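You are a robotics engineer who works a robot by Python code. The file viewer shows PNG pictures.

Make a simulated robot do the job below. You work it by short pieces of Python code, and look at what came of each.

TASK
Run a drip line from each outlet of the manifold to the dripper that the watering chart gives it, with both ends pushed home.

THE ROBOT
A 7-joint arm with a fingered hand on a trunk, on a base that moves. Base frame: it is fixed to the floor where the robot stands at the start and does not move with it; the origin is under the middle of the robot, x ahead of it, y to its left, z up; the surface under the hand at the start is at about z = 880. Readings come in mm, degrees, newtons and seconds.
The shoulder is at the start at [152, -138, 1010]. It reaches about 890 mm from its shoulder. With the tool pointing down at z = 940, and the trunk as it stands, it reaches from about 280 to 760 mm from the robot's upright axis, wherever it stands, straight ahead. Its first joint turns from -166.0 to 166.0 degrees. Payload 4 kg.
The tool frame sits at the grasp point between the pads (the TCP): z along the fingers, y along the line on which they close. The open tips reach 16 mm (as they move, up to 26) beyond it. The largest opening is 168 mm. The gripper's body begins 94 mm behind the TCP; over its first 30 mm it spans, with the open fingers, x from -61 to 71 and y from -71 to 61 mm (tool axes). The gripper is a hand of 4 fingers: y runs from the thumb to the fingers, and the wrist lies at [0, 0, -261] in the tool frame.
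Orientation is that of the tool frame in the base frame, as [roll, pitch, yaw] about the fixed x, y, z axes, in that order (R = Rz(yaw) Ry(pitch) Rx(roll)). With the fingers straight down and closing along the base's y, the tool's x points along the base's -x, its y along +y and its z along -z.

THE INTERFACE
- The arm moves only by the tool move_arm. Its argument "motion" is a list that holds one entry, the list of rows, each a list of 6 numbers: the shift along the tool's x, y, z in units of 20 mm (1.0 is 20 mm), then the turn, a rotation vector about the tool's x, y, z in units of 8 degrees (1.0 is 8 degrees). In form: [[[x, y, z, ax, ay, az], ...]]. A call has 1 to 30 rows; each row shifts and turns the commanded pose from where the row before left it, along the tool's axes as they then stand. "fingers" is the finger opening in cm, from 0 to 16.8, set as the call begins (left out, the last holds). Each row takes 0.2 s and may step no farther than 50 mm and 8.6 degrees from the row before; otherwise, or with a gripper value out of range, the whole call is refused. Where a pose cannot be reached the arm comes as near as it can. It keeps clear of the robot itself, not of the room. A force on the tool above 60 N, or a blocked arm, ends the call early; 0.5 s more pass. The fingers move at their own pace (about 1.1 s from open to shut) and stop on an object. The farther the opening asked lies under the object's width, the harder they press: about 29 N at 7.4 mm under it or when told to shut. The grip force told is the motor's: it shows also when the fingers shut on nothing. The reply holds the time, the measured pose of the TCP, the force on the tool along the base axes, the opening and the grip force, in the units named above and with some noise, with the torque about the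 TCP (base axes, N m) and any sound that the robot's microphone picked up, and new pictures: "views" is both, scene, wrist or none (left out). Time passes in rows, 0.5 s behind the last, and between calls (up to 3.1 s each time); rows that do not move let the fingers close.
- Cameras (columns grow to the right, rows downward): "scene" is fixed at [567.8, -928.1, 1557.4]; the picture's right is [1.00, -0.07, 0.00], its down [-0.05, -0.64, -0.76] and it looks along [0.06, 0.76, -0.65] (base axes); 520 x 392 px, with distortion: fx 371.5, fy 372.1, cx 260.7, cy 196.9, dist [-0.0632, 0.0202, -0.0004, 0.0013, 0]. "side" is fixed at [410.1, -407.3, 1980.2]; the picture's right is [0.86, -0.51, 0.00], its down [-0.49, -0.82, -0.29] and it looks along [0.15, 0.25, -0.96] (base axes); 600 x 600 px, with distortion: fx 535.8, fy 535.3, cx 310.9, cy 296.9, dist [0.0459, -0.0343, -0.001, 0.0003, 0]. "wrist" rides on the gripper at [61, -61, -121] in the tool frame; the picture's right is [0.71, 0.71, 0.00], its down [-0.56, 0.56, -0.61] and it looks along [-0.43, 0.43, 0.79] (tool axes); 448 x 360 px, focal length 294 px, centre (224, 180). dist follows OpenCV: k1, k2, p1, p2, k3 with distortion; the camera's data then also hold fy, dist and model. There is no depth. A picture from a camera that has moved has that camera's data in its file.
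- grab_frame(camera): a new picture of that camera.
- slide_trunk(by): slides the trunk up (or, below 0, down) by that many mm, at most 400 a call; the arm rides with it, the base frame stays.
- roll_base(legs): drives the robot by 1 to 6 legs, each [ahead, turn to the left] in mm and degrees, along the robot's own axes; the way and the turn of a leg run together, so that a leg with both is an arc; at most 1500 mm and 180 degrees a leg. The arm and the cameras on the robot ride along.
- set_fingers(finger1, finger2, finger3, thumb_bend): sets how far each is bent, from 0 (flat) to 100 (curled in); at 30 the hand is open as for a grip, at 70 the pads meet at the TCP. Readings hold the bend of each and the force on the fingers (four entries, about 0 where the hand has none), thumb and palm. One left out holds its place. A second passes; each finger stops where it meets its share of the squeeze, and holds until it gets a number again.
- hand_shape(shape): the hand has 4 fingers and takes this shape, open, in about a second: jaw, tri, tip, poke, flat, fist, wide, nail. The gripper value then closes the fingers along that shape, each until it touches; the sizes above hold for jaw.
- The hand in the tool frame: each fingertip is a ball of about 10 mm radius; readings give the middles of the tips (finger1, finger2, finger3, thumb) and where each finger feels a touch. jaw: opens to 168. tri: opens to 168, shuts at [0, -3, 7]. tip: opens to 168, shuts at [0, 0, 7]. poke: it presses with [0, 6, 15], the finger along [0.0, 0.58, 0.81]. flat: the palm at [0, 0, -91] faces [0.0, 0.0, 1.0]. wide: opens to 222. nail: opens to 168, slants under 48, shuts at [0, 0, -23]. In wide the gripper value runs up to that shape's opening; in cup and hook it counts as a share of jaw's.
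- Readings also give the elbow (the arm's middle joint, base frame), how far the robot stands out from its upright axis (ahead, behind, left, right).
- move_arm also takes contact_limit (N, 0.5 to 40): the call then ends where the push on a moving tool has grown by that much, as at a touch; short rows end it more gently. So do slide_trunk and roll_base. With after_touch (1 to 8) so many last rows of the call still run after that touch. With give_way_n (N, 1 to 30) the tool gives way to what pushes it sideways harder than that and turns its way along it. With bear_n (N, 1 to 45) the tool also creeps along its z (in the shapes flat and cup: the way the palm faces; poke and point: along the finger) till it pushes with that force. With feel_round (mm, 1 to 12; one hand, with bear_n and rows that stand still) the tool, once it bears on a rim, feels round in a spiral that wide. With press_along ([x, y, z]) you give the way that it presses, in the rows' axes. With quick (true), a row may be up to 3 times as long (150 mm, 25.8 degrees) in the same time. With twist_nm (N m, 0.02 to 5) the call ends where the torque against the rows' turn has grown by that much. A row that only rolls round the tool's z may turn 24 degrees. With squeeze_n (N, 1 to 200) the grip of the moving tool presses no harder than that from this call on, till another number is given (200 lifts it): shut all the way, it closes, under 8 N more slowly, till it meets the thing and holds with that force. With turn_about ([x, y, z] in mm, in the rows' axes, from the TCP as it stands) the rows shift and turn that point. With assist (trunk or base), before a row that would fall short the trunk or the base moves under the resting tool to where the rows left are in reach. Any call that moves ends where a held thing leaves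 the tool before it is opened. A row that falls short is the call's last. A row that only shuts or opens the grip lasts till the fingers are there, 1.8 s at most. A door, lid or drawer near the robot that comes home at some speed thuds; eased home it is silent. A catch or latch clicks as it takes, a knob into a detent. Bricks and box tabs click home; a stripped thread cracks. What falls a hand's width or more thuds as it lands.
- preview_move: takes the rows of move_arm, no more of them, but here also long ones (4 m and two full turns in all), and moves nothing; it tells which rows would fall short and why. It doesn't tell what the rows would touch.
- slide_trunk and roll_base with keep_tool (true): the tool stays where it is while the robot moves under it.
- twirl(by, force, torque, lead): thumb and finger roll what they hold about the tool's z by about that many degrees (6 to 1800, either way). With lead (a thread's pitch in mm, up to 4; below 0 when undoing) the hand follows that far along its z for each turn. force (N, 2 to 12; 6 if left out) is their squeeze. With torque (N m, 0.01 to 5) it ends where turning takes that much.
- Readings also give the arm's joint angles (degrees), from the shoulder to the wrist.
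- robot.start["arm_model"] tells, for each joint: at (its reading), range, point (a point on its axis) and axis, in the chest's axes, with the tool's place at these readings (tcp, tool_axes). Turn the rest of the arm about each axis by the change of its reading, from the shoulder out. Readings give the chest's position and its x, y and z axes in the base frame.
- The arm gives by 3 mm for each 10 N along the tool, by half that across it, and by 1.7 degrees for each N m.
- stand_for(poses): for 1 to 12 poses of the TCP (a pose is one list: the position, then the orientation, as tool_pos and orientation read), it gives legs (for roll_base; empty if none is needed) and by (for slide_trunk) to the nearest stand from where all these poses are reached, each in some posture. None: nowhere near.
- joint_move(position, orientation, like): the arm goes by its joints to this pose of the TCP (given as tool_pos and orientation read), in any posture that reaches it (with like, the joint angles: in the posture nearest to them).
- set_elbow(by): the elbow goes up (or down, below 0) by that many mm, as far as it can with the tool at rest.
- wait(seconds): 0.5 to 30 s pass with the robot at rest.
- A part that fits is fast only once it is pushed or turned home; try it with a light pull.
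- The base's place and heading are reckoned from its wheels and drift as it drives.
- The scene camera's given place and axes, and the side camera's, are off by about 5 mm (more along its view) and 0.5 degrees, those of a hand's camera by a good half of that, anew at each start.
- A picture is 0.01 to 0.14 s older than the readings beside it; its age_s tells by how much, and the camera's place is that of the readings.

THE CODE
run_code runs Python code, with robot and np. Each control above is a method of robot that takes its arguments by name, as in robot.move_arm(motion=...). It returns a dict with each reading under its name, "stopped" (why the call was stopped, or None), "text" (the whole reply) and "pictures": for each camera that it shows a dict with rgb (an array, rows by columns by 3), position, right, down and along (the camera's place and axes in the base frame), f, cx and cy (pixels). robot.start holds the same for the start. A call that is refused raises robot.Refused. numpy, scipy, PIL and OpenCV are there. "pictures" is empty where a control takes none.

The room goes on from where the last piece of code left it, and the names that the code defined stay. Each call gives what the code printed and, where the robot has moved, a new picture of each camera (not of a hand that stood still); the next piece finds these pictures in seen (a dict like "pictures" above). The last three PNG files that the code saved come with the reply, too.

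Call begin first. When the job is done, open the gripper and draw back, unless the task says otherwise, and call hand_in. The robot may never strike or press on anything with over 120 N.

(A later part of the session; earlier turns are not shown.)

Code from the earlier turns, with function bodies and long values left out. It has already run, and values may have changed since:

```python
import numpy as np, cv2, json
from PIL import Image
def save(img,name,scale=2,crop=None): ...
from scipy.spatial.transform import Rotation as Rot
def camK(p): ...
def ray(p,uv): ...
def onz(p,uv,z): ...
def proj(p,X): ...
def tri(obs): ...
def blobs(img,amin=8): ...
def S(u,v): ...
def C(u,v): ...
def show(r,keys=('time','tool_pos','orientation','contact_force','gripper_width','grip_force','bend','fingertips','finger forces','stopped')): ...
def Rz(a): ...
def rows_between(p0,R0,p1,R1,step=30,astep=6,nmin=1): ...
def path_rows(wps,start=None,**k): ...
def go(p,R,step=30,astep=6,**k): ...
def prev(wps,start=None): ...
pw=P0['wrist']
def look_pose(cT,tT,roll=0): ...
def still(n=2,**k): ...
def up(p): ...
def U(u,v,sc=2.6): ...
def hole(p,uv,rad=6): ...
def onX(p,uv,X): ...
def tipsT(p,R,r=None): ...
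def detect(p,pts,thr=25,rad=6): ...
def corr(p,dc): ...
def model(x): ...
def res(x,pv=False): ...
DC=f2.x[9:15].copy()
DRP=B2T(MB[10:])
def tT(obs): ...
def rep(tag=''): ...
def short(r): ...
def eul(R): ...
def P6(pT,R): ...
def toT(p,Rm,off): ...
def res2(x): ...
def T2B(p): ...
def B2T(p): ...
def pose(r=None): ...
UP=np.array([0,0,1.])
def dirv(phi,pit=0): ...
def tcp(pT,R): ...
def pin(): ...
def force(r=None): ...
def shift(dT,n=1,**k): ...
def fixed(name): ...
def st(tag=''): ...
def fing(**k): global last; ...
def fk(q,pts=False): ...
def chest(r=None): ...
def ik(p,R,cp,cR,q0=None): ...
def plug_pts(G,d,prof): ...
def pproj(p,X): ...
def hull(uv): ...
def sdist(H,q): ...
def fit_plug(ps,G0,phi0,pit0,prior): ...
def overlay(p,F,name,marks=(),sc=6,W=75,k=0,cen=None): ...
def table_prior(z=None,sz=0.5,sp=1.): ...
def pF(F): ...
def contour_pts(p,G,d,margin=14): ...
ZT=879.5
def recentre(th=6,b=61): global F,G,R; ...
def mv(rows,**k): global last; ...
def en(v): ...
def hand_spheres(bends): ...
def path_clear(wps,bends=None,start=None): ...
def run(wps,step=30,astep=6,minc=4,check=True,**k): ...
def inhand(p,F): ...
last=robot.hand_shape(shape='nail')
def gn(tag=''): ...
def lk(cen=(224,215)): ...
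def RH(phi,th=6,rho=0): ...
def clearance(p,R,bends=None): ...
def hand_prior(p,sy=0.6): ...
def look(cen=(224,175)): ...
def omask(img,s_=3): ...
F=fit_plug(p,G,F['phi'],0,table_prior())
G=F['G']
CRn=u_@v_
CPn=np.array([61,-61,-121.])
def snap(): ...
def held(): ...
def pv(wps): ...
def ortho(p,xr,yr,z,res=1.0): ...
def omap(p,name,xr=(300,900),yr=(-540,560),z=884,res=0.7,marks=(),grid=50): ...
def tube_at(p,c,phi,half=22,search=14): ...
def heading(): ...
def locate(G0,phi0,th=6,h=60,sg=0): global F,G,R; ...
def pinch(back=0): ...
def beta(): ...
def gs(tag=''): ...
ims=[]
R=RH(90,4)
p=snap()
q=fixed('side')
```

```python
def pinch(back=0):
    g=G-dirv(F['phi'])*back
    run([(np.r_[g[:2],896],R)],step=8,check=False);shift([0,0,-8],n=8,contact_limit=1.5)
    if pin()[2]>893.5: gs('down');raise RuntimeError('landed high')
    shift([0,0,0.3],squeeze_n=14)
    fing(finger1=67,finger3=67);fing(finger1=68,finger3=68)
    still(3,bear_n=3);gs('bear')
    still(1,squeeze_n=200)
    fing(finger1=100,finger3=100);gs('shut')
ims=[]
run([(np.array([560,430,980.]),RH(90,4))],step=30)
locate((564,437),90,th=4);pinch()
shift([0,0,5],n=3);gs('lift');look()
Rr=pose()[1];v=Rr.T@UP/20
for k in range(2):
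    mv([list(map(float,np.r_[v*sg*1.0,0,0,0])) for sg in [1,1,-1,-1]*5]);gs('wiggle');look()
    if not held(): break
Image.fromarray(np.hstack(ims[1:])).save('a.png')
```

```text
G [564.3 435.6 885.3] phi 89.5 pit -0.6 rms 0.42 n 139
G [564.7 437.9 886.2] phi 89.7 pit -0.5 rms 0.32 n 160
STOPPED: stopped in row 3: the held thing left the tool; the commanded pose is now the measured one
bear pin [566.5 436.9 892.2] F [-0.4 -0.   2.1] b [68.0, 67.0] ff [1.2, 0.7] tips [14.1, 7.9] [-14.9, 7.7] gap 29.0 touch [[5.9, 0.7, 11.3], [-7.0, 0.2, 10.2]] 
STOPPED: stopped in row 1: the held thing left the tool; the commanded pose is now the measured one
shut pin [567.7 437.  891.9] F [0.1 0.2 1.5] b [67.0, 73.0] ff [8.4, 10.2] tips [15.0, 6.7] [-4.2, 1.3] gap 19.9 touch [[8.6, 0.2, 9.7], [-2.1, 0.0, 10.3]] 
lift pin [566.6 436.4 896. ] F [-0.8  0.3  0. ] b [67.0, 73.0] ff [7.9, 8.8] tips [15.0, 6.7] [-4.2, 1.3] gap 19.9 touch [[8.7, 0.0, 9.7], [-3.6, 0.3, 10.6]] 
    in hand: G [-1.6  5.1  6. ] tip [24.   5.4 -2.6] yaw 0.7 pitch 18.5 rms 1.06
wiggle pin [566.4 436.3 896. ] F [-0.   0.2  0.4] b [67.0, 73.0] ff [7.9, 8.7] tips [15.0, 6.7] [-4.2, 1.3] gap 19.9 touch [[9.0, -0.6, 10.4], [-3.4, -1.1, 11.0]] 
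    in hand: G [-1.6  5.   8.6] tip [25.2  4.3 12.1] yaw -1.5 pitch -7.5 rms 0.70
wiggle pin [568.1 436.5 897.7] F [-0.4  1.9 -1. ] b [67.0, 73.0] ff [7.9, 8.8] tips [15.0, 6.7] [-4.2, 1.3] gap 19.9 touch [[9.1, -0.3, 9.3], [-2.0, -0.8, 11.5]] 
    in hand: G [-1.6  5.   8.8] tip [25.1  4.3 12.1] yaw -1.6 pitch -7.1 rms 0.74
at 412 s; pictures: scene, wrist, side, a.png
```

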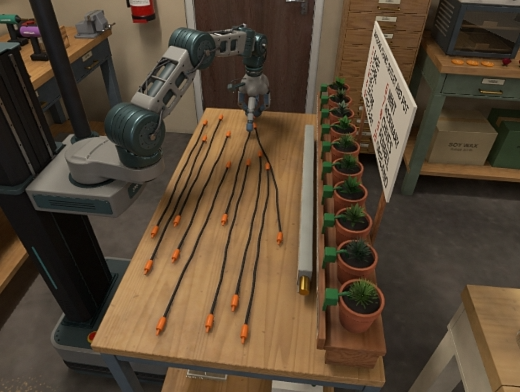

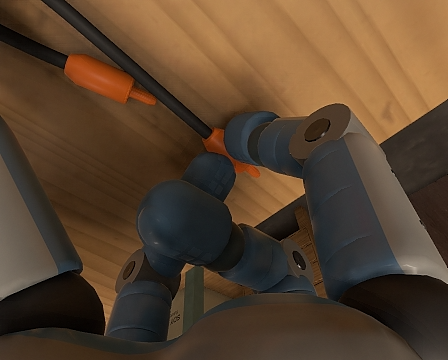

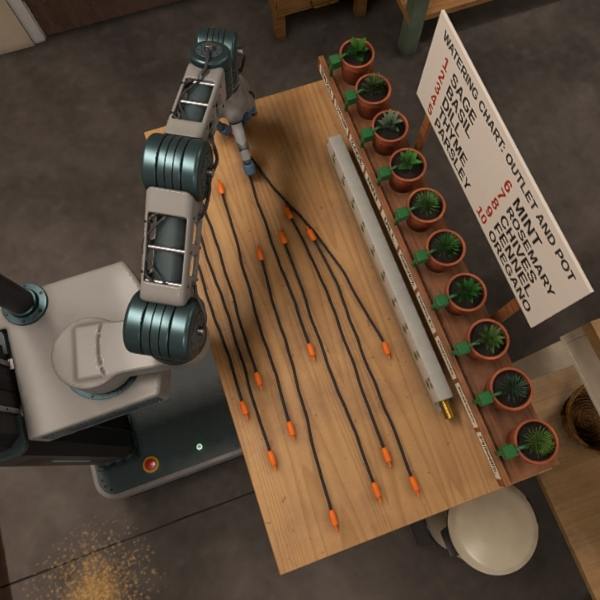

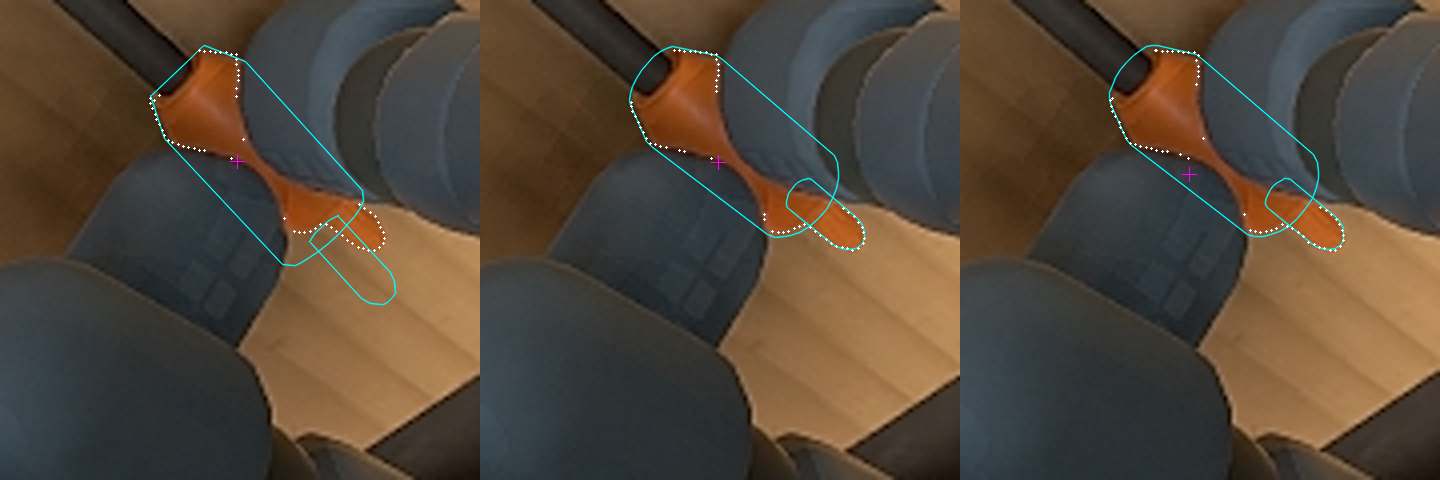

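```python
ims=[]
for d in ([0,0,8],[0,40,0],[30,0,10],[0,-10,20],[0,-10,20],[0,-10,20],[0,-10,20]):
    shift(d,n=6);gs(d)
    if not held(): break
    if d[2]!=8: look()
Image.fromarray(np.hstack(ims[-4:])).save('a.png')
q=fixed('scene');save(q['rgb'],'b.png',6,(190,60,330,200))
```

```text
STOPPED: stopped in row 6: the held thing left the tool; the commanded pose is now the measured one
[0, 0, 8] pin [566.1 436.1 903.7] F [-0.3  0.3 -0.3] b [69.0, 75.0] ff [0.0, 0.1] tips [11.2, 6.7] [-0.3, -1.3] gap 14.0 touch None 
Traceback (most recent call last):
  File "code53", line 7, in <module>
    Image.fromarray(np.hstack(ims[-4:])).save('a.png')
                    ~~~~~~~~~^^^^^^^^^^
ValueError: need at least one array to concatenate
at 414 s; pictures: scene, wrist, side
```

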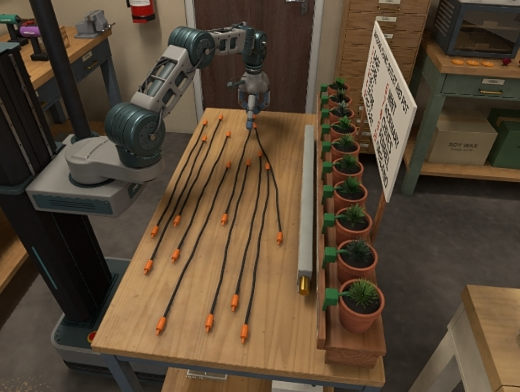

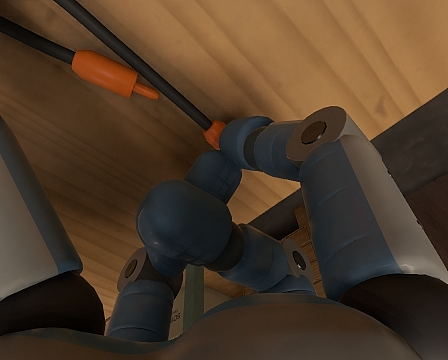

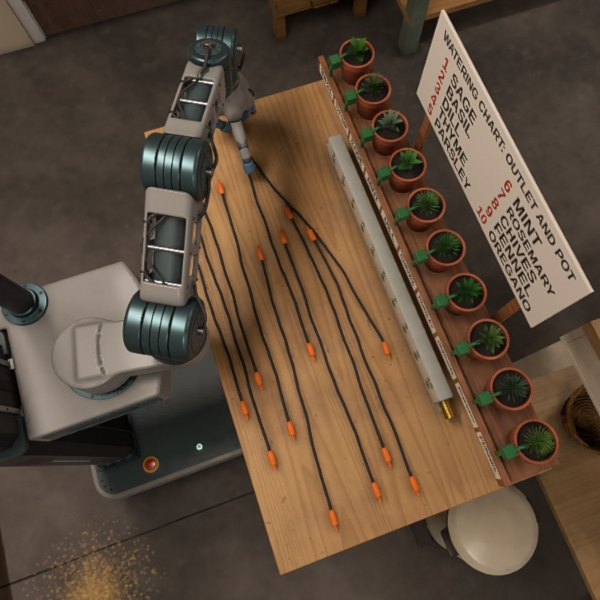

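```python
ims=[]
fing(finger1=60,finger3=60);shift([0,0,20],n=2)
locate((566,437),90,th=4,h=45)
run([(np.r_[G[:2],896],R)],step=8,check=False);shift([0,0,-8],n=8,contact_limit=1.5)
shift([0,0,0.3],squeeze_n=16);fing(finger1=67,finger3=67);fing(finger1=69,finger3=69);gs('69')
still(2,bear_n=2);gs('bear')
shift([0,35,0],n=6);gs('drag');look()
p=snap();omap(p,'b.png',(500,640),(420,560),z=ZT,res=0.2,grid=20)
Image.fromarray(np.hstack(ims[-4:])).save('a.png')
```

```text
G [565.5 438.7 885.5] phi 88.2 pit -0.4 rms 0.26 n 160
G [565.7 438.7 886.2] phi 88.1 pit -0.6 rms 0.51 n 151
69 pin [567.1 440.3 890.9] F [-0.1 -0.1  1.2] b [68.0, 68.0] ff [4.8, 4.5] tips [14.2, 7.4] [-13.0, 7.8] gap 27.2 touch [[6.0, 0.5, 10.6], [-5.3, 0.3, 10.2]] 
bear pin [567.2 440.3 890.4] F [ 0.3 -0.4  2. ] b [68.0, 68.0] ff [4.5, 5.3] tips [14.2, 7.4] [-13.0, 7.8] gap 27.2 touch [[5.7, 0.8, 9.9], [-6.2, 0.3, 10.0]] 
drag pin [565.7 475.5 891.7] F [-0.4 -1.2  3.8] b [68.0, 68.0] ff [5.2, 5.4] tips [13.3, 6.5] [-13.0, 7.8] gap 26.3 touch [[6.2, 0.0, 10.5], [-6.2, 0.2, 10.2]] 
    in hand: G [-2.5  0.  11.9] tip [24.4  0.1 14.1] yaw 0.1 pitch -4.7 rms 0.53
at 427 s; pictures: scene, wrist, side, b.png, a.png
```

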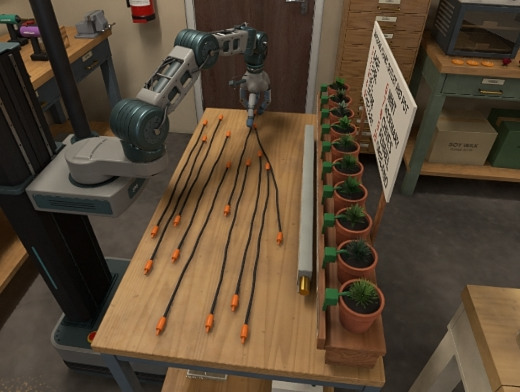

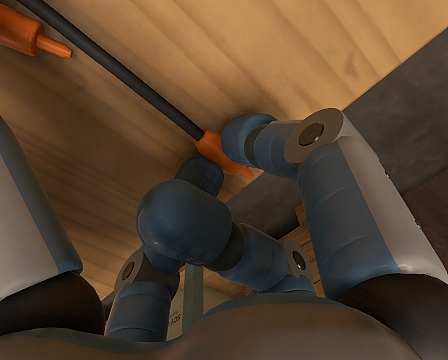

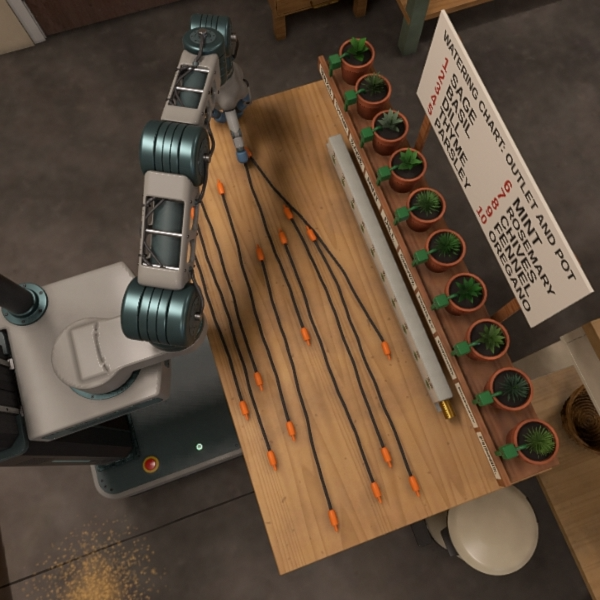

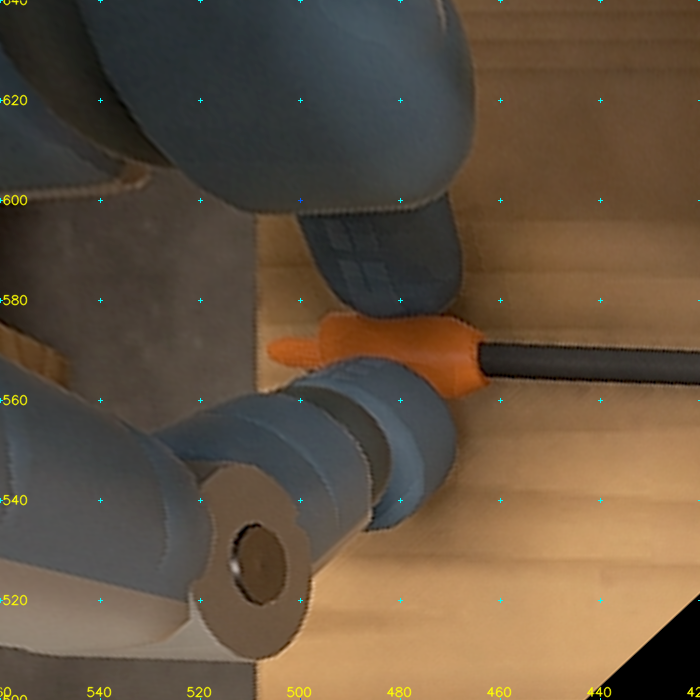

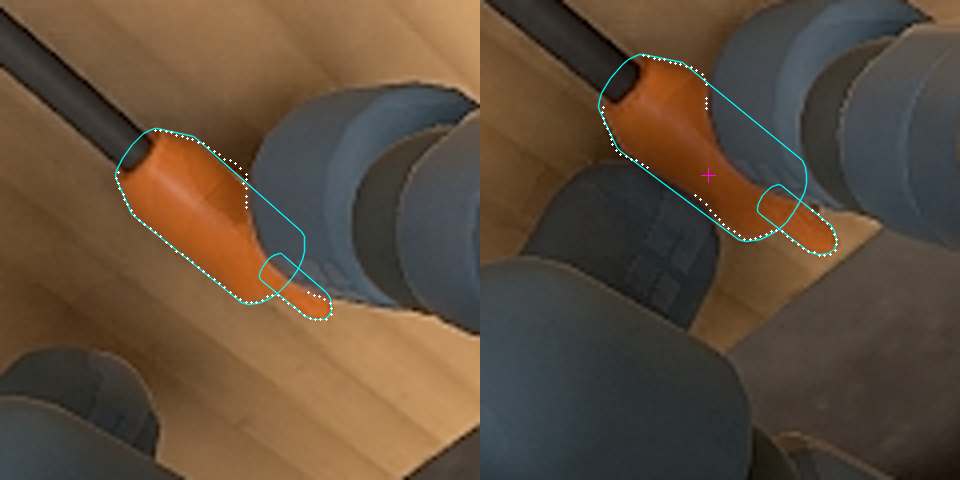

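```python
ims=[]
shift([0,0,2],n=1);gs('unload')
shift([0,43,0],n=6);gs('drag');look()
fing(finger1=63,finger3=63);gs('open')
p=snap();F=fit_plug(p,[566,516,886],90,0,table_prior(sz=1.5,sp=15));pF(F);ims.append(overlay(p,F,None,sc=4,W=60,marks=[pin()]))
Image.fromarray(np.hstack(ims[-4:])).save('a.png')
```

```text
unload pin [564.4 474.5 893. ] F [ 0.2 -0.6 -0.3] b [68.0, 68.0] ff [4.3, 4.2] tips [13.3, 6.5] [-13.0, 7.8] gap 26.3 touch [[5.5, -0.4, 9.7], [-5.5, 0.3, 9.7]] 
drag pin [566.  516.8 895. ] F [-0.4 -0.8 -0.3] b [68.0, 68.0] ff [4.1, 4.1] tips [13.3, 6.5] [-13.0, 7.8] gap 26.3 touch [[6.4, -0.4, 10.7], [-6.3, -0.4, 10.3]] 
    in hand: G [-1.7 -0.1 13.2] tip [25.2 -0.5 15.9] yaw -0.9 pitch -5.8 rms 0.52
open pin [565.9 516.5 893.4] F [ 0.3 -0.   0. ] b [63.0, 63.0] ff [0.1, 0.1] tips [24.2, 7.1] [-24.8, 6.6] gap 49.0 touch None 
G [566.  516.6 884.4] phi 88.0 pit -1.4 rms 0.42 n 192
at 431 s; pictures: scene, wrist, side, a.png
```

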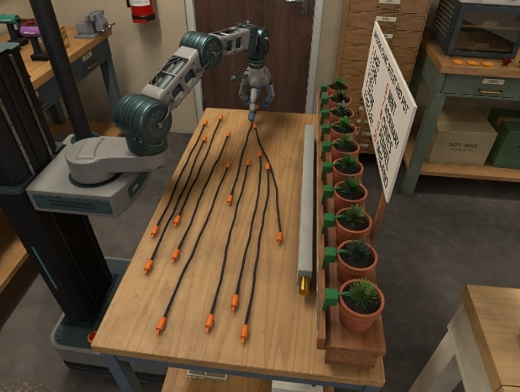

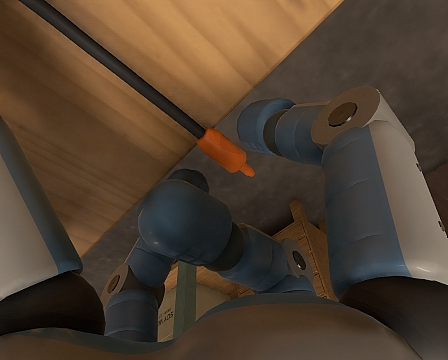

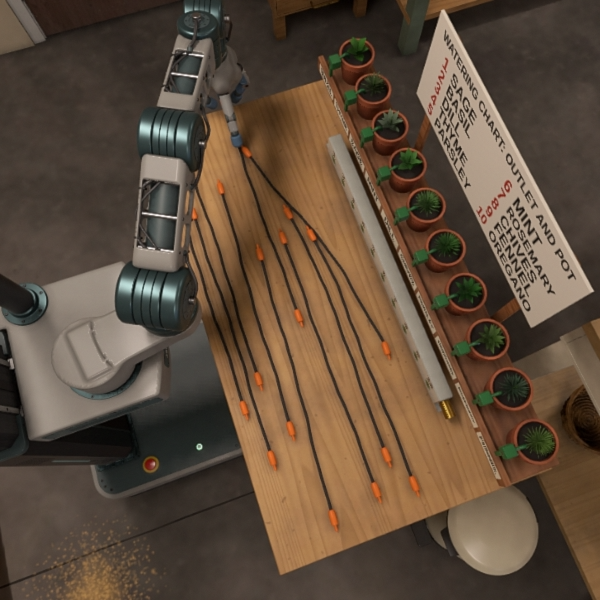

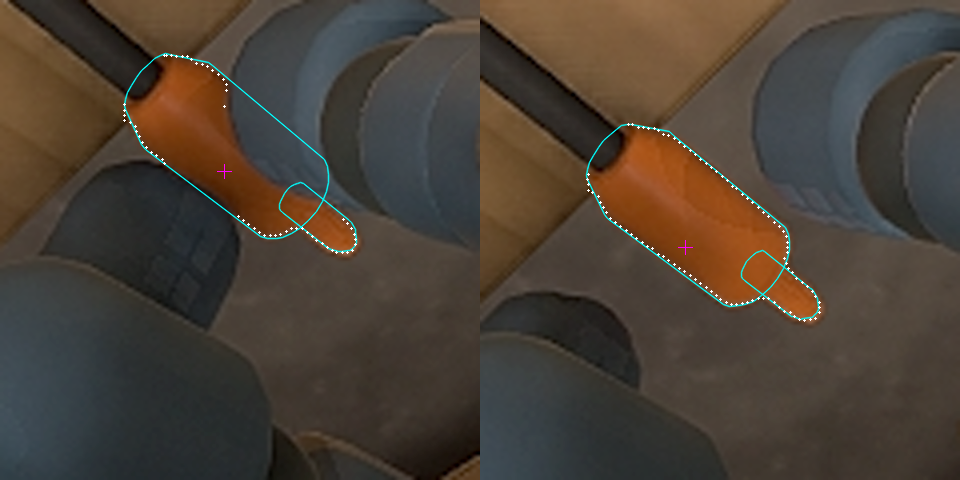

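```python
ims=[]
R=RH(F['phi'],4)
run([(np.array([566.3,518.5,886.0]),R)],step=4,check=False,contact_limit=3);gs('level')
still(1,squeeze_n=200);fing(finger1=67,finger3=67);fing(finger1=68,finger3=68);gs('68');look()
fing(finger1=70,finger3=70);gs('70');look()
shift([0,0,10],n=4);gs('lift');look()
Image.fromarray(np.hstack(ims[-4:])).save('a.png')
```

```text
level pin [567.1 520.2 885.7] F [-0.7  0.4  0. ] b [63.0, 63.0] ff [0.0, 0.0] tips [24.0, 6.0] [-25.1, 7.0] gap 49.1 touch None 
68 pin [567.1 520.3 885.7] F [-0.1  0.   0. ] b [68.0, 68.0] ff [3.8, 3.7] tips [14.1, 6.9] [-14.0, 6.6] gap 28.1 touch [[7.5, 0.1, 7.2], [-7.0, 0.0, 7.4]] 
    in hand: G [-4.5  0.1  6.1] tip [22.3  0.2  9.1] yaw 0.4 pitch -6.4 rms 0.48
70 pin [566.8 520.5 885.9] F [-0.1  0.5  1.1] b [67.0, 67.0] ff [3.2, 3.0] tips [15.1, 9.2] [-13.9, 8.4] gap 29.0 touch [[6.9, 0.0, 8.5], [-6.8, 0.4, 9.1]] 
    in hand: G [-3.9 -2.   8.4] tip [22.3 -1.6 14.8] yaw 1.0 pitch -13.8 rms 0.42
lift pin [566.8 520.6 895.6] F [ 0.2 -1.3  0.1] b [68.0, 67.0] ff [9.1, 9.1] tips [12.6, 9.1] [-13.8, 10.3] gap 26.4 touch [[5.7, 0.4, 9.0], [-7.5, -0.5, 8.6]] 
    in hand: G [-3.9 -1.1  7.5] tip [22.3 -1.1 13.9] yaw -0.1 pitch -13.8 rms 0.49
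at 439 s; pictures: scene, wrist, side, a.png
```

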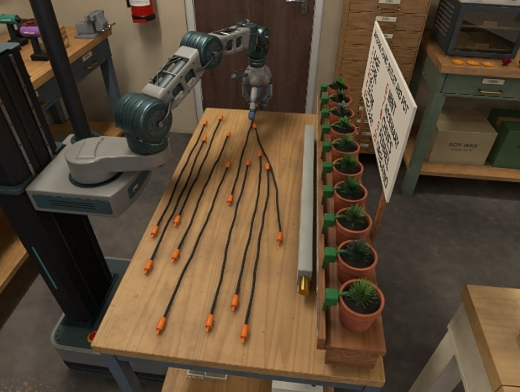

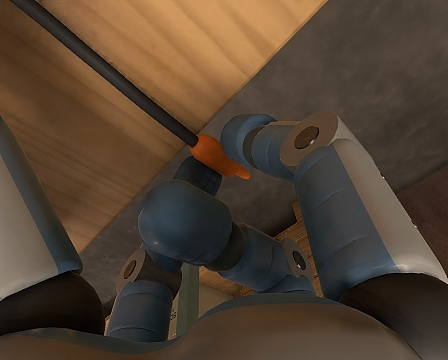

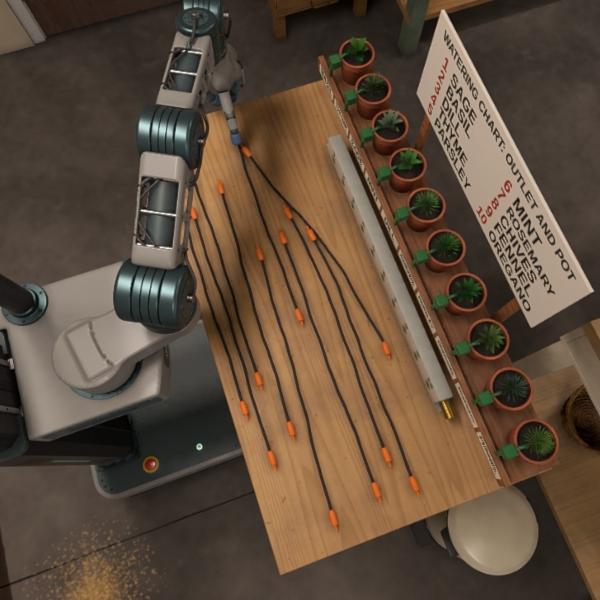

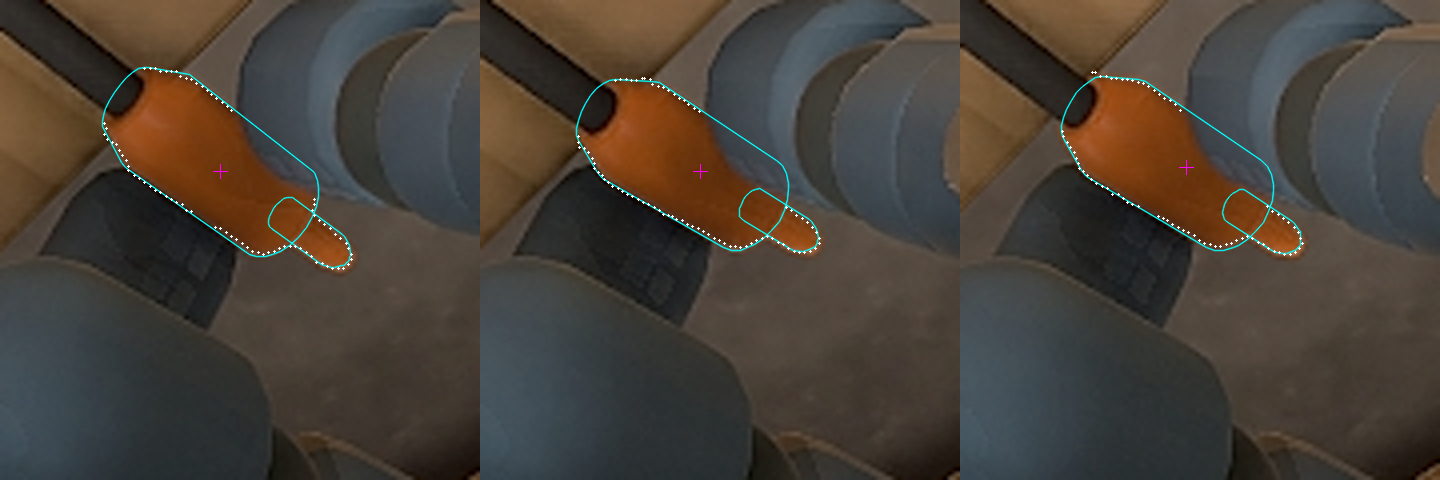

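```python
HM=np.array([[0,1,0],[1,0,0],[0,0,-1.]])   # tool -> hand frame (fwd,left,up)
_c=corr(dict(position=CPn,right=CRn[0],down=CRn[1],along=CRn[2],f=pw['f'],cx=224.,cy=180.),DC)
HCAM={k:(HM@np.array(v) if k in('position','right','down','along') else v) for k,v in _c.items()}
IH=dict(G=np.array([-4,0,-8.]),phi=0.,pit=-13.)
def fit_hand(p,show=True):
    global IH
    q=dict(HCAM);q['rgb']=p['rgb'];mid=HM@(p['tips'][0]+p['tips'][2])/2
    def pri_hand(x):
        d=dirv(x[3],x[4]);g=x[:3]-d*x[0]/d[0]
        return [(g[1]-mid[1])/0.5,x[3]/1.5,(g[2]-mid[2]+1)/4]
    best=None
    for pit in (IH['pit'],):
        Fh=fit_plug(q,IH['G'],IH['phi'],pit,pri_hand)
        if Fh and (best is None or Fh['rms']<best['rms']):best=Fh
    Fh=best
    if Fh is None: return None,q
    g=Fh['G']-Fh['d']*Fh['G'][0]/Fh['d'][0]
    Fh['dz']=g[2]-mid[2]
    if show: print('    hand: tip',Fh['tip'],'yaw %.1f pit %.1f above tips %.1f rms %.2f n %d'%(Fh['phi'],Fh['pit'],Fh['dz'],Fh['rms'],Fh['n']))
    if Fh['rms']<0.8: IH=Fh
    return Fh,q
def look(marks=(),W=60,sc=4):
    p=snap();Fh,q=fit_hand(p);tp,Rr=p['tool']
    ims.append(overlay(q,Fh,None,marks=[HM@Rr.T@(np.array(m)-tp) for m in marks],sc=sc,cen=(235,180),W=W));return p,Fh
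def out(name='a.png',n=4):
    if ims:
        h=max(i.shape[0] for i in ims[-n:]);Image.fromarray(np.hstack([cv2.resize(i,(h,h)) for i in ims[-n:]])).save(name)
ims=[];look()
for wp in [([567,510,925],88),([567,495,960],88),([572,475,1000],80)]:
    run([(np.array(wp[0],float),RH(wp[1],8))],step=8,astep=2.5);gs()
    if not held(): break
    look()
out();q=fixed('scene');save(q['rgb'],'b.png',6,(190,60,330,200))
```

```text
hand: tip [ 22.2  -1.  -13.8] yaw -0.1 pit -13.7 above tips 1.3 rms 0.50 n 153
 pin [566.4 510.2 925.9] F [ 0.4 -0.8  0.9] b [68.0, 67.0] ff [9.1, 9.1] tips [12.6, 9.1] [-13.8, 10.3] gap 26.4 touch [[6.3, -0.5, 8.9], [-6.5, 0.4, 8.8]] 
    hand: tip [ 22.4  -1.2 -13.7] yaw -0.4 pit -13.8 above tips 1.5 rms 0.56 n 133
 pin [568.2 495.5 958.8] F [ 0.4 -0.6 -0.6] b [68.0, 67.0] ff [9.1, 9.1] tips [12.6, 9.1] [-13.8, 10.3] gap 26.4 touch [[5.7, 0.1, 9.4], [-6.7, 0.1, 9.5]] 
    hand: tip [ 22.7  -1.1 -12.8] yaw -0.2 pit -11.8 above tips 1.6 rms 0.58 n 139
 pin [ 569.5  473.4 1000.1] F [-0.6 -0.2 -0.7] b [68.0, 67.0] ff [9.2, 9.2] tips [12.6, 9.1] [-13.8, 10.3] gap 26.4 touch [[6.7, -0.2, 8.7], [-6.5, -0.3, 8.8]] 
    hand: tip [ 22.5  -1.  -12.8] yaw -0.0 pit -11.5 above tips 1.5 rms 0.49 n 144
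at 445 s; pictures: scene, wrist, side, a.png, b.png
```

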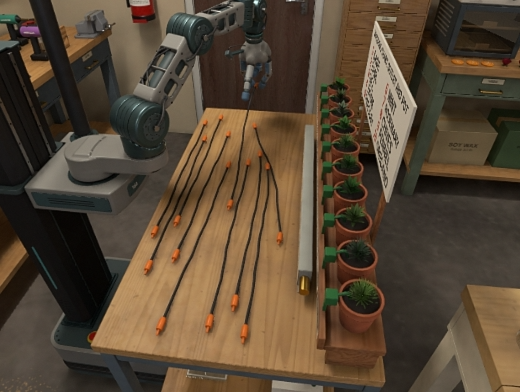

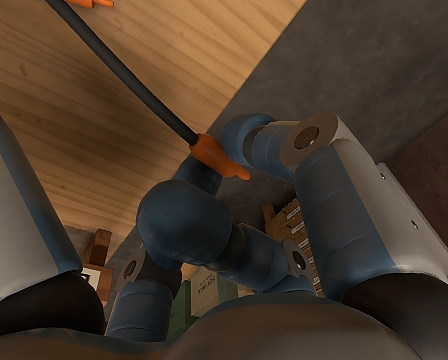

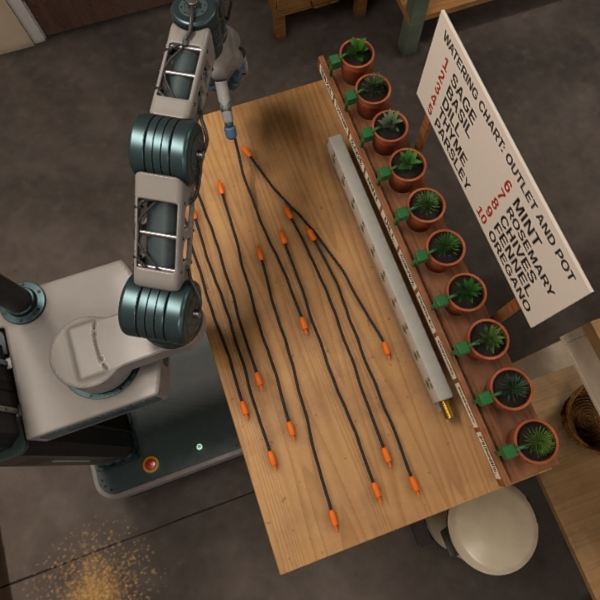

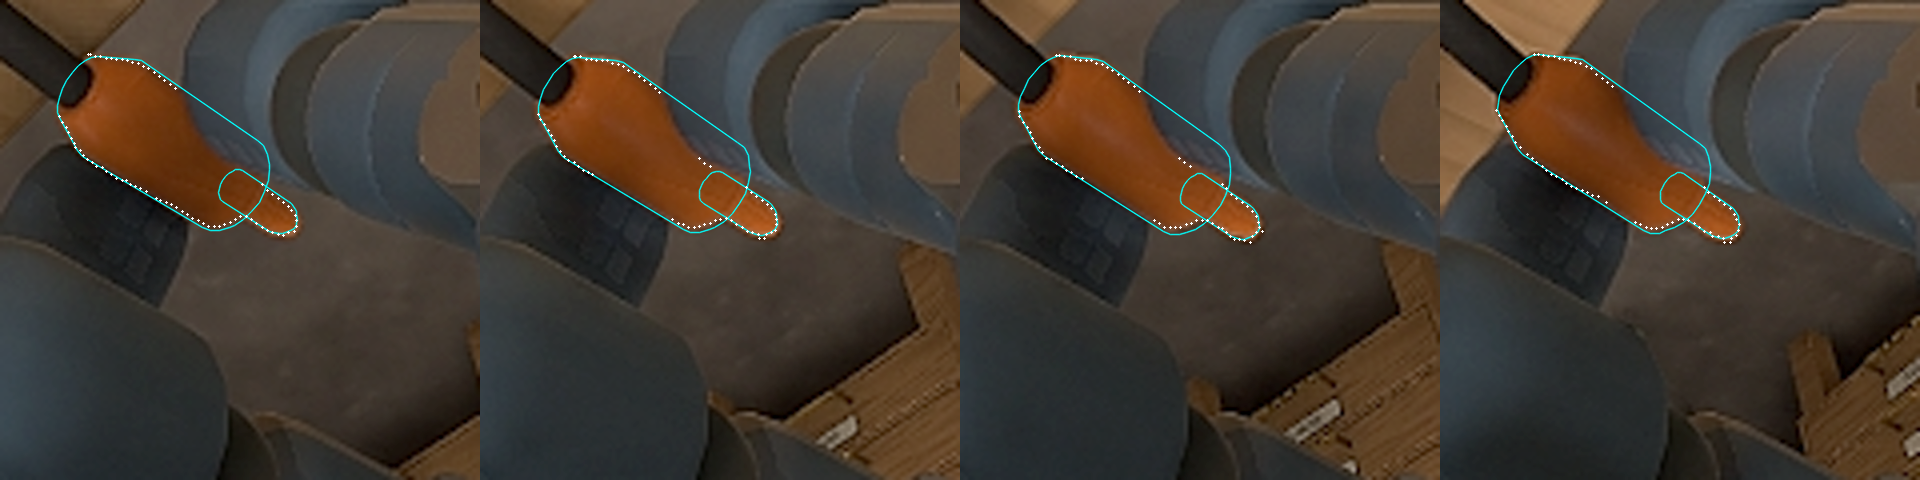

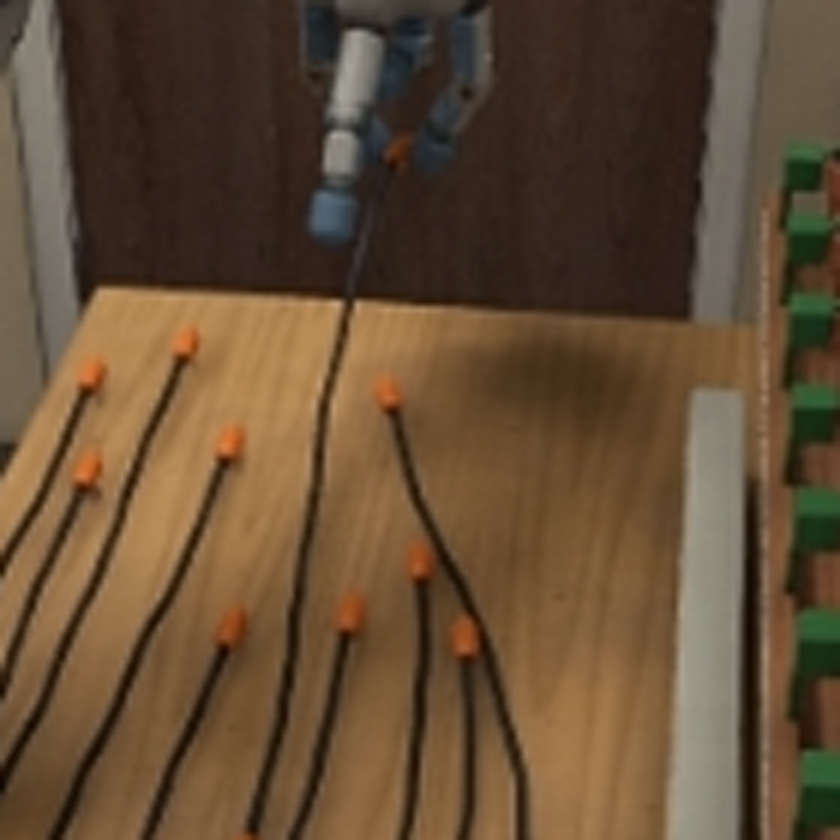

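```python
ims=[]
for wp in [([605,455,1021],55,10),([660,440,1021],22,25),([735,436,1022],0,40)]:
    run([(np.array(wp[0],float),RH(wp[1],11.5,wp[2]))],step=10,astep=3.5);gs()
    if not held(): break
    p,Fh=look(marks=[DRP[0]],W=90,sc=3)
st();out();save(p['rgb'],'b.png',2.6)
```

```text
pin [ 604.6  454.4 1022.4] F [-0.5  0.8 -0.4] b [68.0, 67.0] ff [9.1, 9.2] tips [12.6, 9.1] [-13.8, 10.3] gap 26.4 touch [[5.4, 0.6, 9.0], [-7.5, 0.3, 9.3]] 
    hand: tip [ 22.3  -0.9 -12.1] yaw 0.1 pit -10.2 above tips 1.7 rms 0.54 n 123
 pin [ 661.5  438.  1019.4] F [ 1.   0.4 -0.3] b [68.0, 67.0] ff [9.1, 9.5] tips [12.6, 9.1] [-13.8, 10.3] gap 26.4 touch [[6.1, 0.1, 8.7], [-7.6, 0.4, 8.7]] 
    hand: tip [ 22.3  -0.6 -11.3] yaw 0.8 pit -8.9 above tips 1.8 rms 0.68 n 134
 pin [ 735.2  436.2 1023.6] F [-0.4  0.4  0.7] b [68.0, 66.0] ff [4.1, 4.5] tips [13.5, 8.9] [-14.6, 8.8] gap 28.1 touch [[6.0, 1.2, 9.0], [-7.7, -1.2, 8.0]] 
    hand: tip [22.5 -0.6 -9.6] yaw 1.5 pit -7.3 above tips 1.8 rms 0.89 n 180
 pin [ 735.2  436.1 1023.5] F [-0.3  0.3 -0. ] bend [68.0, 100.0, 67.0, 4.0] ff [8.9, 0.1, 9.0, 0.1, 0.0, 0.1] j [4, -38, 34, 76, -28, 32, 62] chest 1089.8
at 455 s; pictures: scene, wrist, side, a.png, b.png
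```

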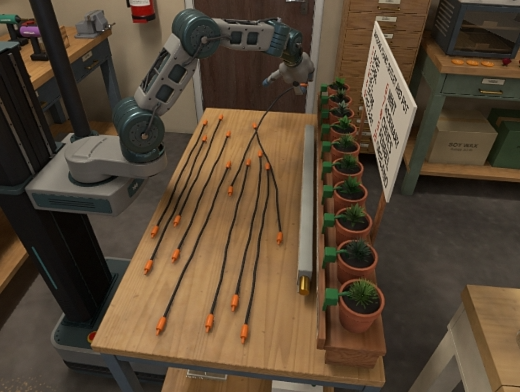

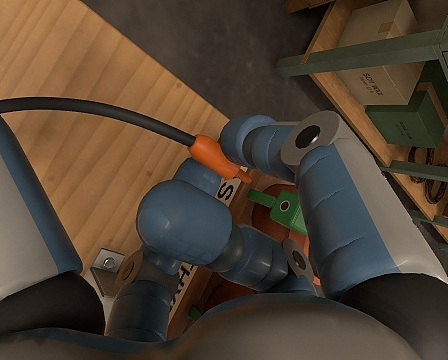

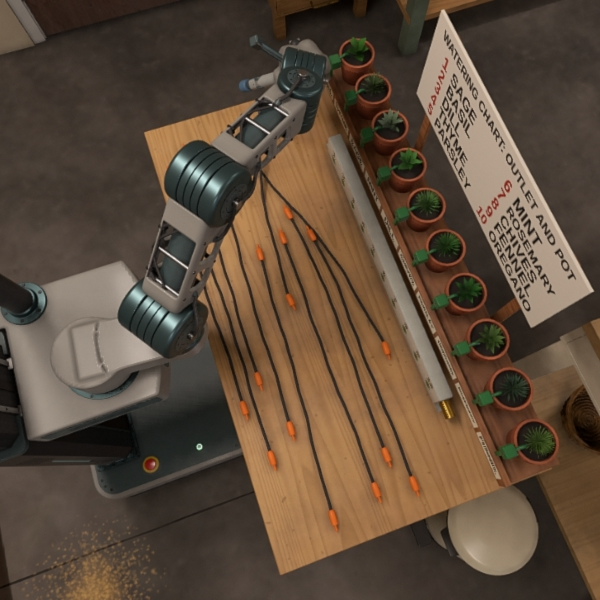

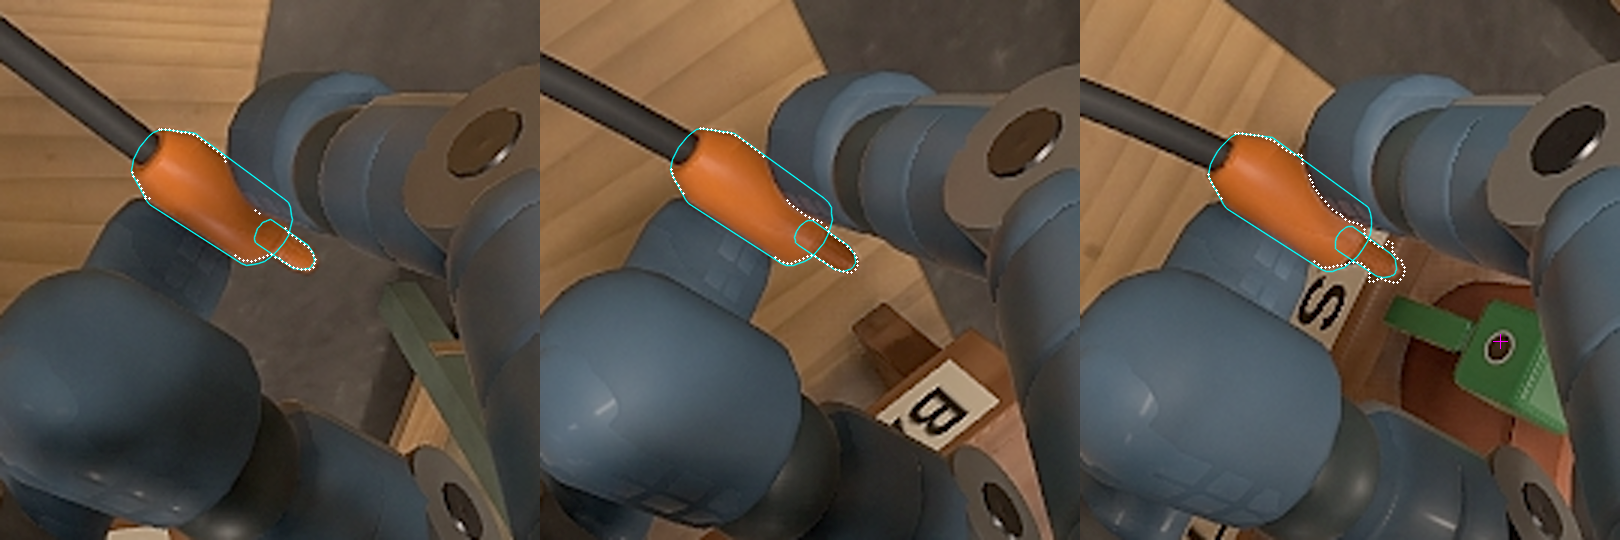

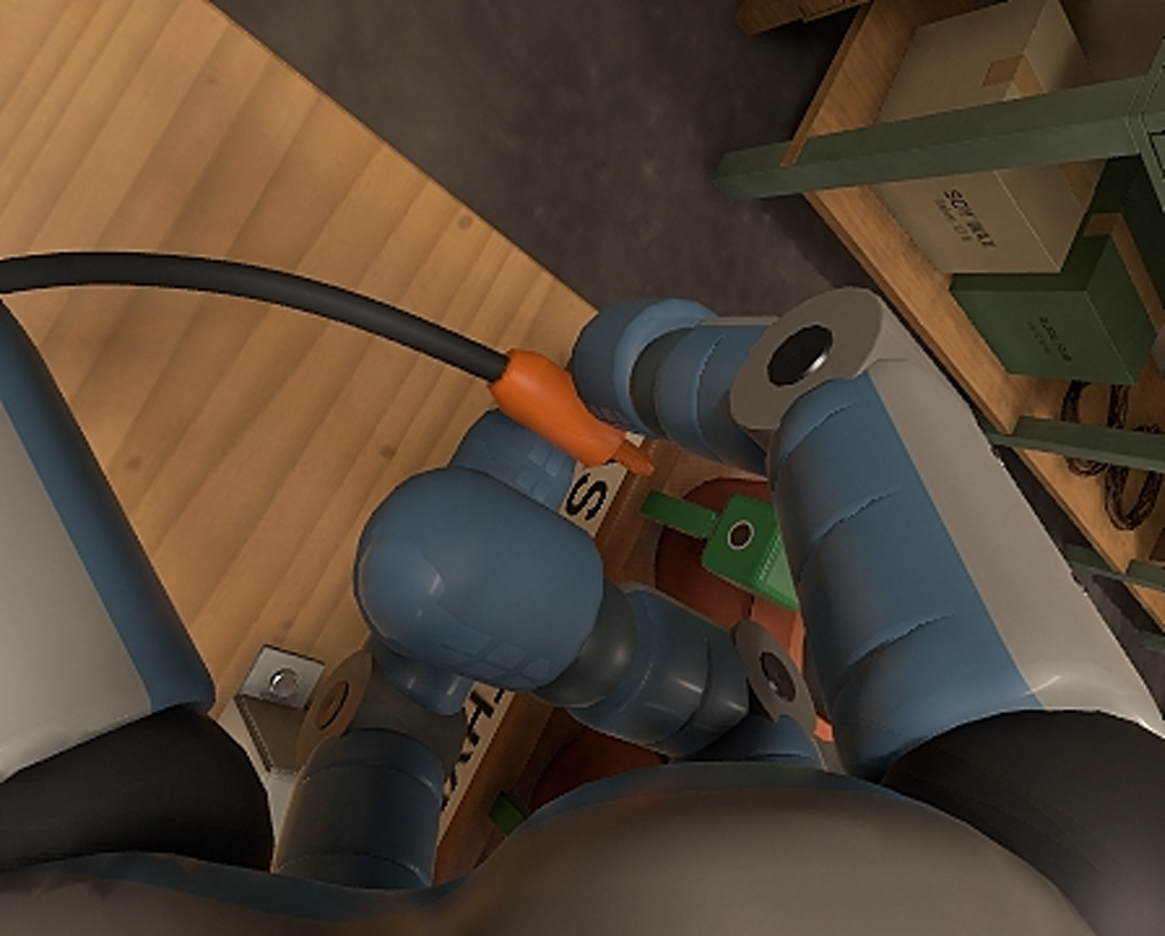

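```python
A36=np.linspace(0,2*np.pi,28,endpoint=False)
def find_socket(p,S,rng=5.0,ring=3.6):
    img=cv2.GaussianBlur(p['rgb'].astype(np.float32),(0,0),0.4);r,g,b=img[...,0],img[...,1],img[...,2]
    lum=0.5*r+0.2*g+0.3*b
    org=cv2.dilate(((g<0.56*r)&(b<0.33*r)&(r>55)).astype(np.uint8),np.ones((3,3),np.uint8)).astype(np.float32)
    def score(ys,zs):
        YY,ZZ=np.meshgrid(ys,zs,indexing='ij');Cn=np.stack([np.full(YY.size,S[0]),S[1]+YY.ravel(),S[2]+ZZ.ravel()],1)
        vals=[];ws=[]
        for rr in (2.2,ring,ring+1.5):
            P=Cn[:,None]+rr*np.stack([0*A36,np.cos(A36),np.sin(A36)],1)[None];uv=pproj(p,P).astype(np.float32)
            vals.append(cv2.remap(lum,uv[...,0],uv[...,1],cv2.INTER_LINEAR));ws.append(1-cv2.remap(org,uv[...,0],uv[...,1],cv2.INTER_LINEAR))
        w=ws[0]*ws[1]*ws[2];c=np.minimum(vals[1]-vals[0],vals[1]-vals[2]+10)
        sc_=(np.clip(c,-30,90)*w).sum(1)/np.maximum(w.sum(1),12);k=sc_.argmax();return Cn[k],sc_[k]
    c,_=score(np.arange(-rng,rng+.1,0.5),np.arange(-rng,rng+.1,0.5));o=c-S
    return score(o[1]+np.arange(-.6,.61,.1),o[2]+np.arange(-.6,.61,.1))
def plugT(p,Fh):
    tp,Rr=p['tool'];return tp+Rr@HM.T@Fh['tip'],Rr@HM.T@Fh['d']
def rel_move(p,tip,tip1,Rrot,step=4,astep=2,minc=-1,**k):
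    tp,Rr=p['tool'];R1=Rrot@Rr;p1=tip1+Rrot@(tp-tip)
    c=clearance(p1,R1)
    if c[0]<minc: raise RuntimeError('clearance %s'%(c,))
    return mv(rows_between(tp,Rr,p1,R1,step=step,astep=astep),**k)
EX=np.array([1.,0,0]);BIAS=np.zeros(3)
def measure(S,W=45,sc=5):
    p=snap();Fh,q=fit_hand(p,show=False);tp,Rr=p['tool']
    if Fh is None or Fh['rms']>0.95: print('   (poor plug fit, using last)',Fh and Fh['rms']);Fh=dict(IH)
    tip,d=plugT(p,Fh);Sm,sc_=find_socket(p,S)
    ims.append(overlay(q,Fh if 'Q' in Fh else None,None,marks=[HM@Rr.T@(Sm-tp)],sc=sc,cen=(245,182),W=W))
    print('   tip-socket',tip-Sm,'dir yaw %.1f pit %.1f'%(np.degrees(np.arctan2(d[1],d[0])),np.degrees(np.arcsin(d[2]))),'| socket-model',Sm-S,'score %.0f'%sc_,'| hand tip',Fh['tip'],'pit %.1f dz %.1f rms %.2f'%(Fh['pit'],Fh['dz'],Fh['rms']),'ff',last['finger forces'][0:3:2])
    return p,Fh,tip,d,Sm,sc_
def align(S,gap,turn=True,m=None):
    p,Fh,tip,d,Sm,sc_=m or measure(S)
    if sc_<20: Sm=S
    ax=np.cross(d,EX);Rrot=Rot.from_rotvec(ax/max(np.linalg.norm(ax),1e-9)*np.arcsin(min(1,np.linalg.norm(ax)))).as_matrix() if turn else np.eye(3)
    rel_move(p,tip,Sm-gap*EX+BIAS,Rrot)
ims=[];S1=DRP[0]
align(S1,14);align(S1,6);m=measure(S1);out();st()
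```

```text
(poor plug fit, using last) 1.1403829368051948
   tip-socket [-40.9   1.6   2.9] dir yaw -1.4 pit 3.0 | socket-model [ 0.  -1.3  0.5] score 58 | hand tip [ 22.3  -0.6 -11.3] pit -8.9 dz 1.8 rms 0.68 ff [9.0, 9.2]
   tip-socket [-12.   -0.7   1.2] dir yaw -2.1 pit 4.2 | socket-model [ 0.  -1.5  2.7] score 27 | hand tip [23.1 -0.2 -8.8] pit -4.5 dz 1.5 rms 0.95 ff [8.7, 9.9]
   tip-socket [-5.5 -0.2 -1.7] dir yaw -1.0 pit 0.5 | socket-model [ 0.  -3.3  3.2] score 29 | hand tip [23.2 -0.5 -8.4] pit -3.3 dz 1.4 rms 0.82 ff [8.8, 9.9]
 pin [ 768.1  435.4 1022.9] F [ 0.3  0.  -0.3] bend [68.0, 100.0, 67.0, 4.0] ff [8.8, 0.0, 9.9, 0.1, 0.0, 0.0] j [-7, -17, 50, 48, -52, 46, 77] chest 1089.8
at 466 s; pictures: scene, wrist, side, a.png
```

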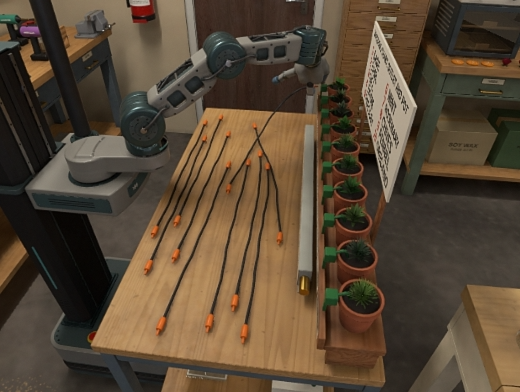

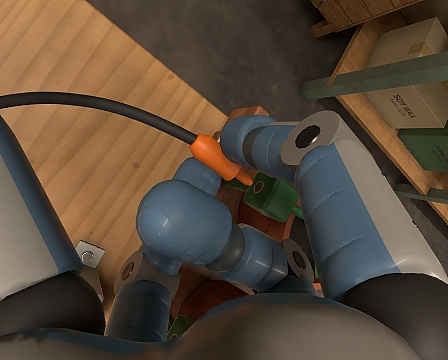

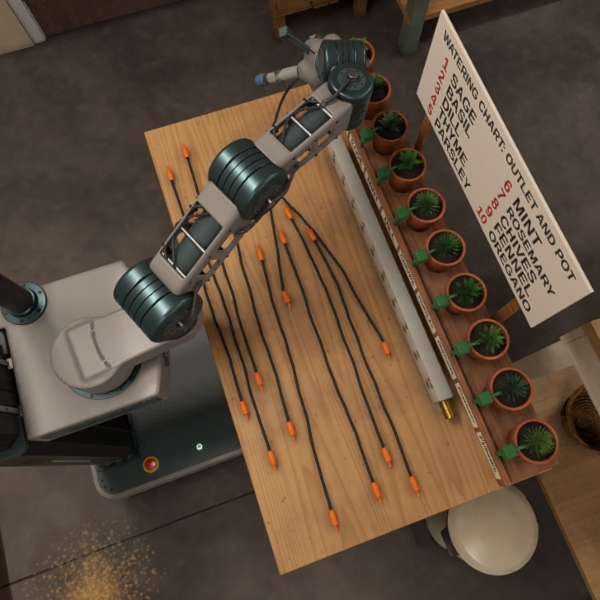

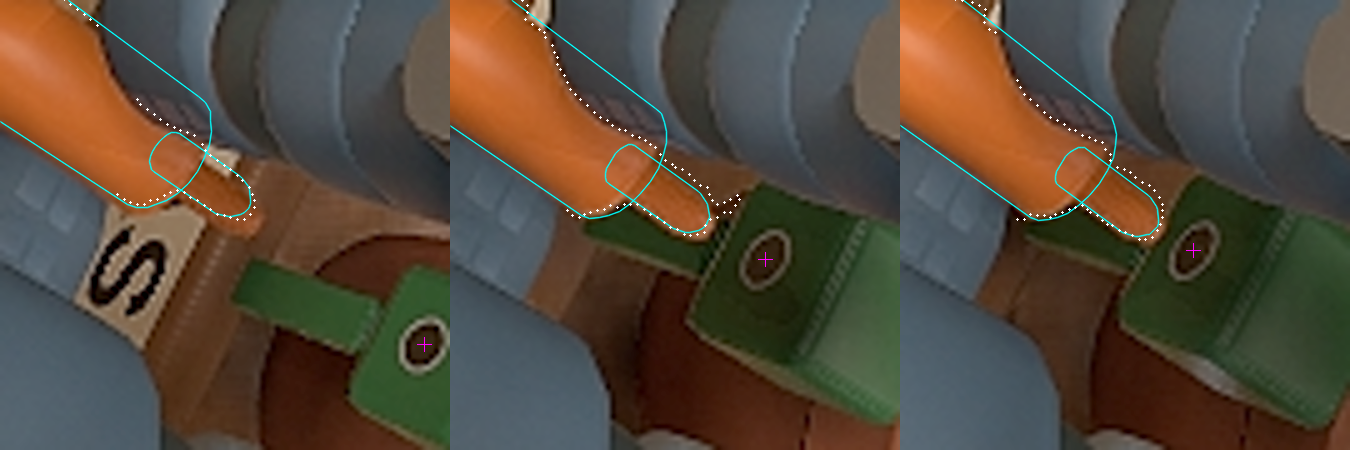

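```python
ims=[]
shift([0,0.6,0.3])
shift([9,0,0],n=9,contact_limit=2);gs('touch');print(last['stopped'])
m=measure(S1,W=35,sc=8);out();print(force())
```

```text
touch pin [ 777.2  435.1 1021.7] F [-1.2  0.2 -0.1] b [68.0, 67.0] ff [8.8, 9.7] tips [12.5, 8.2] [-14.6, 8.8] gap 27.1 touch [[5.2, 1.1, 8.1], [-8.1, -1.1, 9.4]] 
None
   tip-socket [ 4.3 -5.4  3.6] dir yaw -4.4 pit 4.0 | socket-model [ 0.   2.1 -0.9] score 13 | hand tip [23.7 -0.7 -6.9] pit 1.7 dz 0.9 rms 0.76 ff [9.1, 9.3]
[-1.3  0.2 -0.2]
at 474 s; pictures: scene, wrist, side, a.png
```

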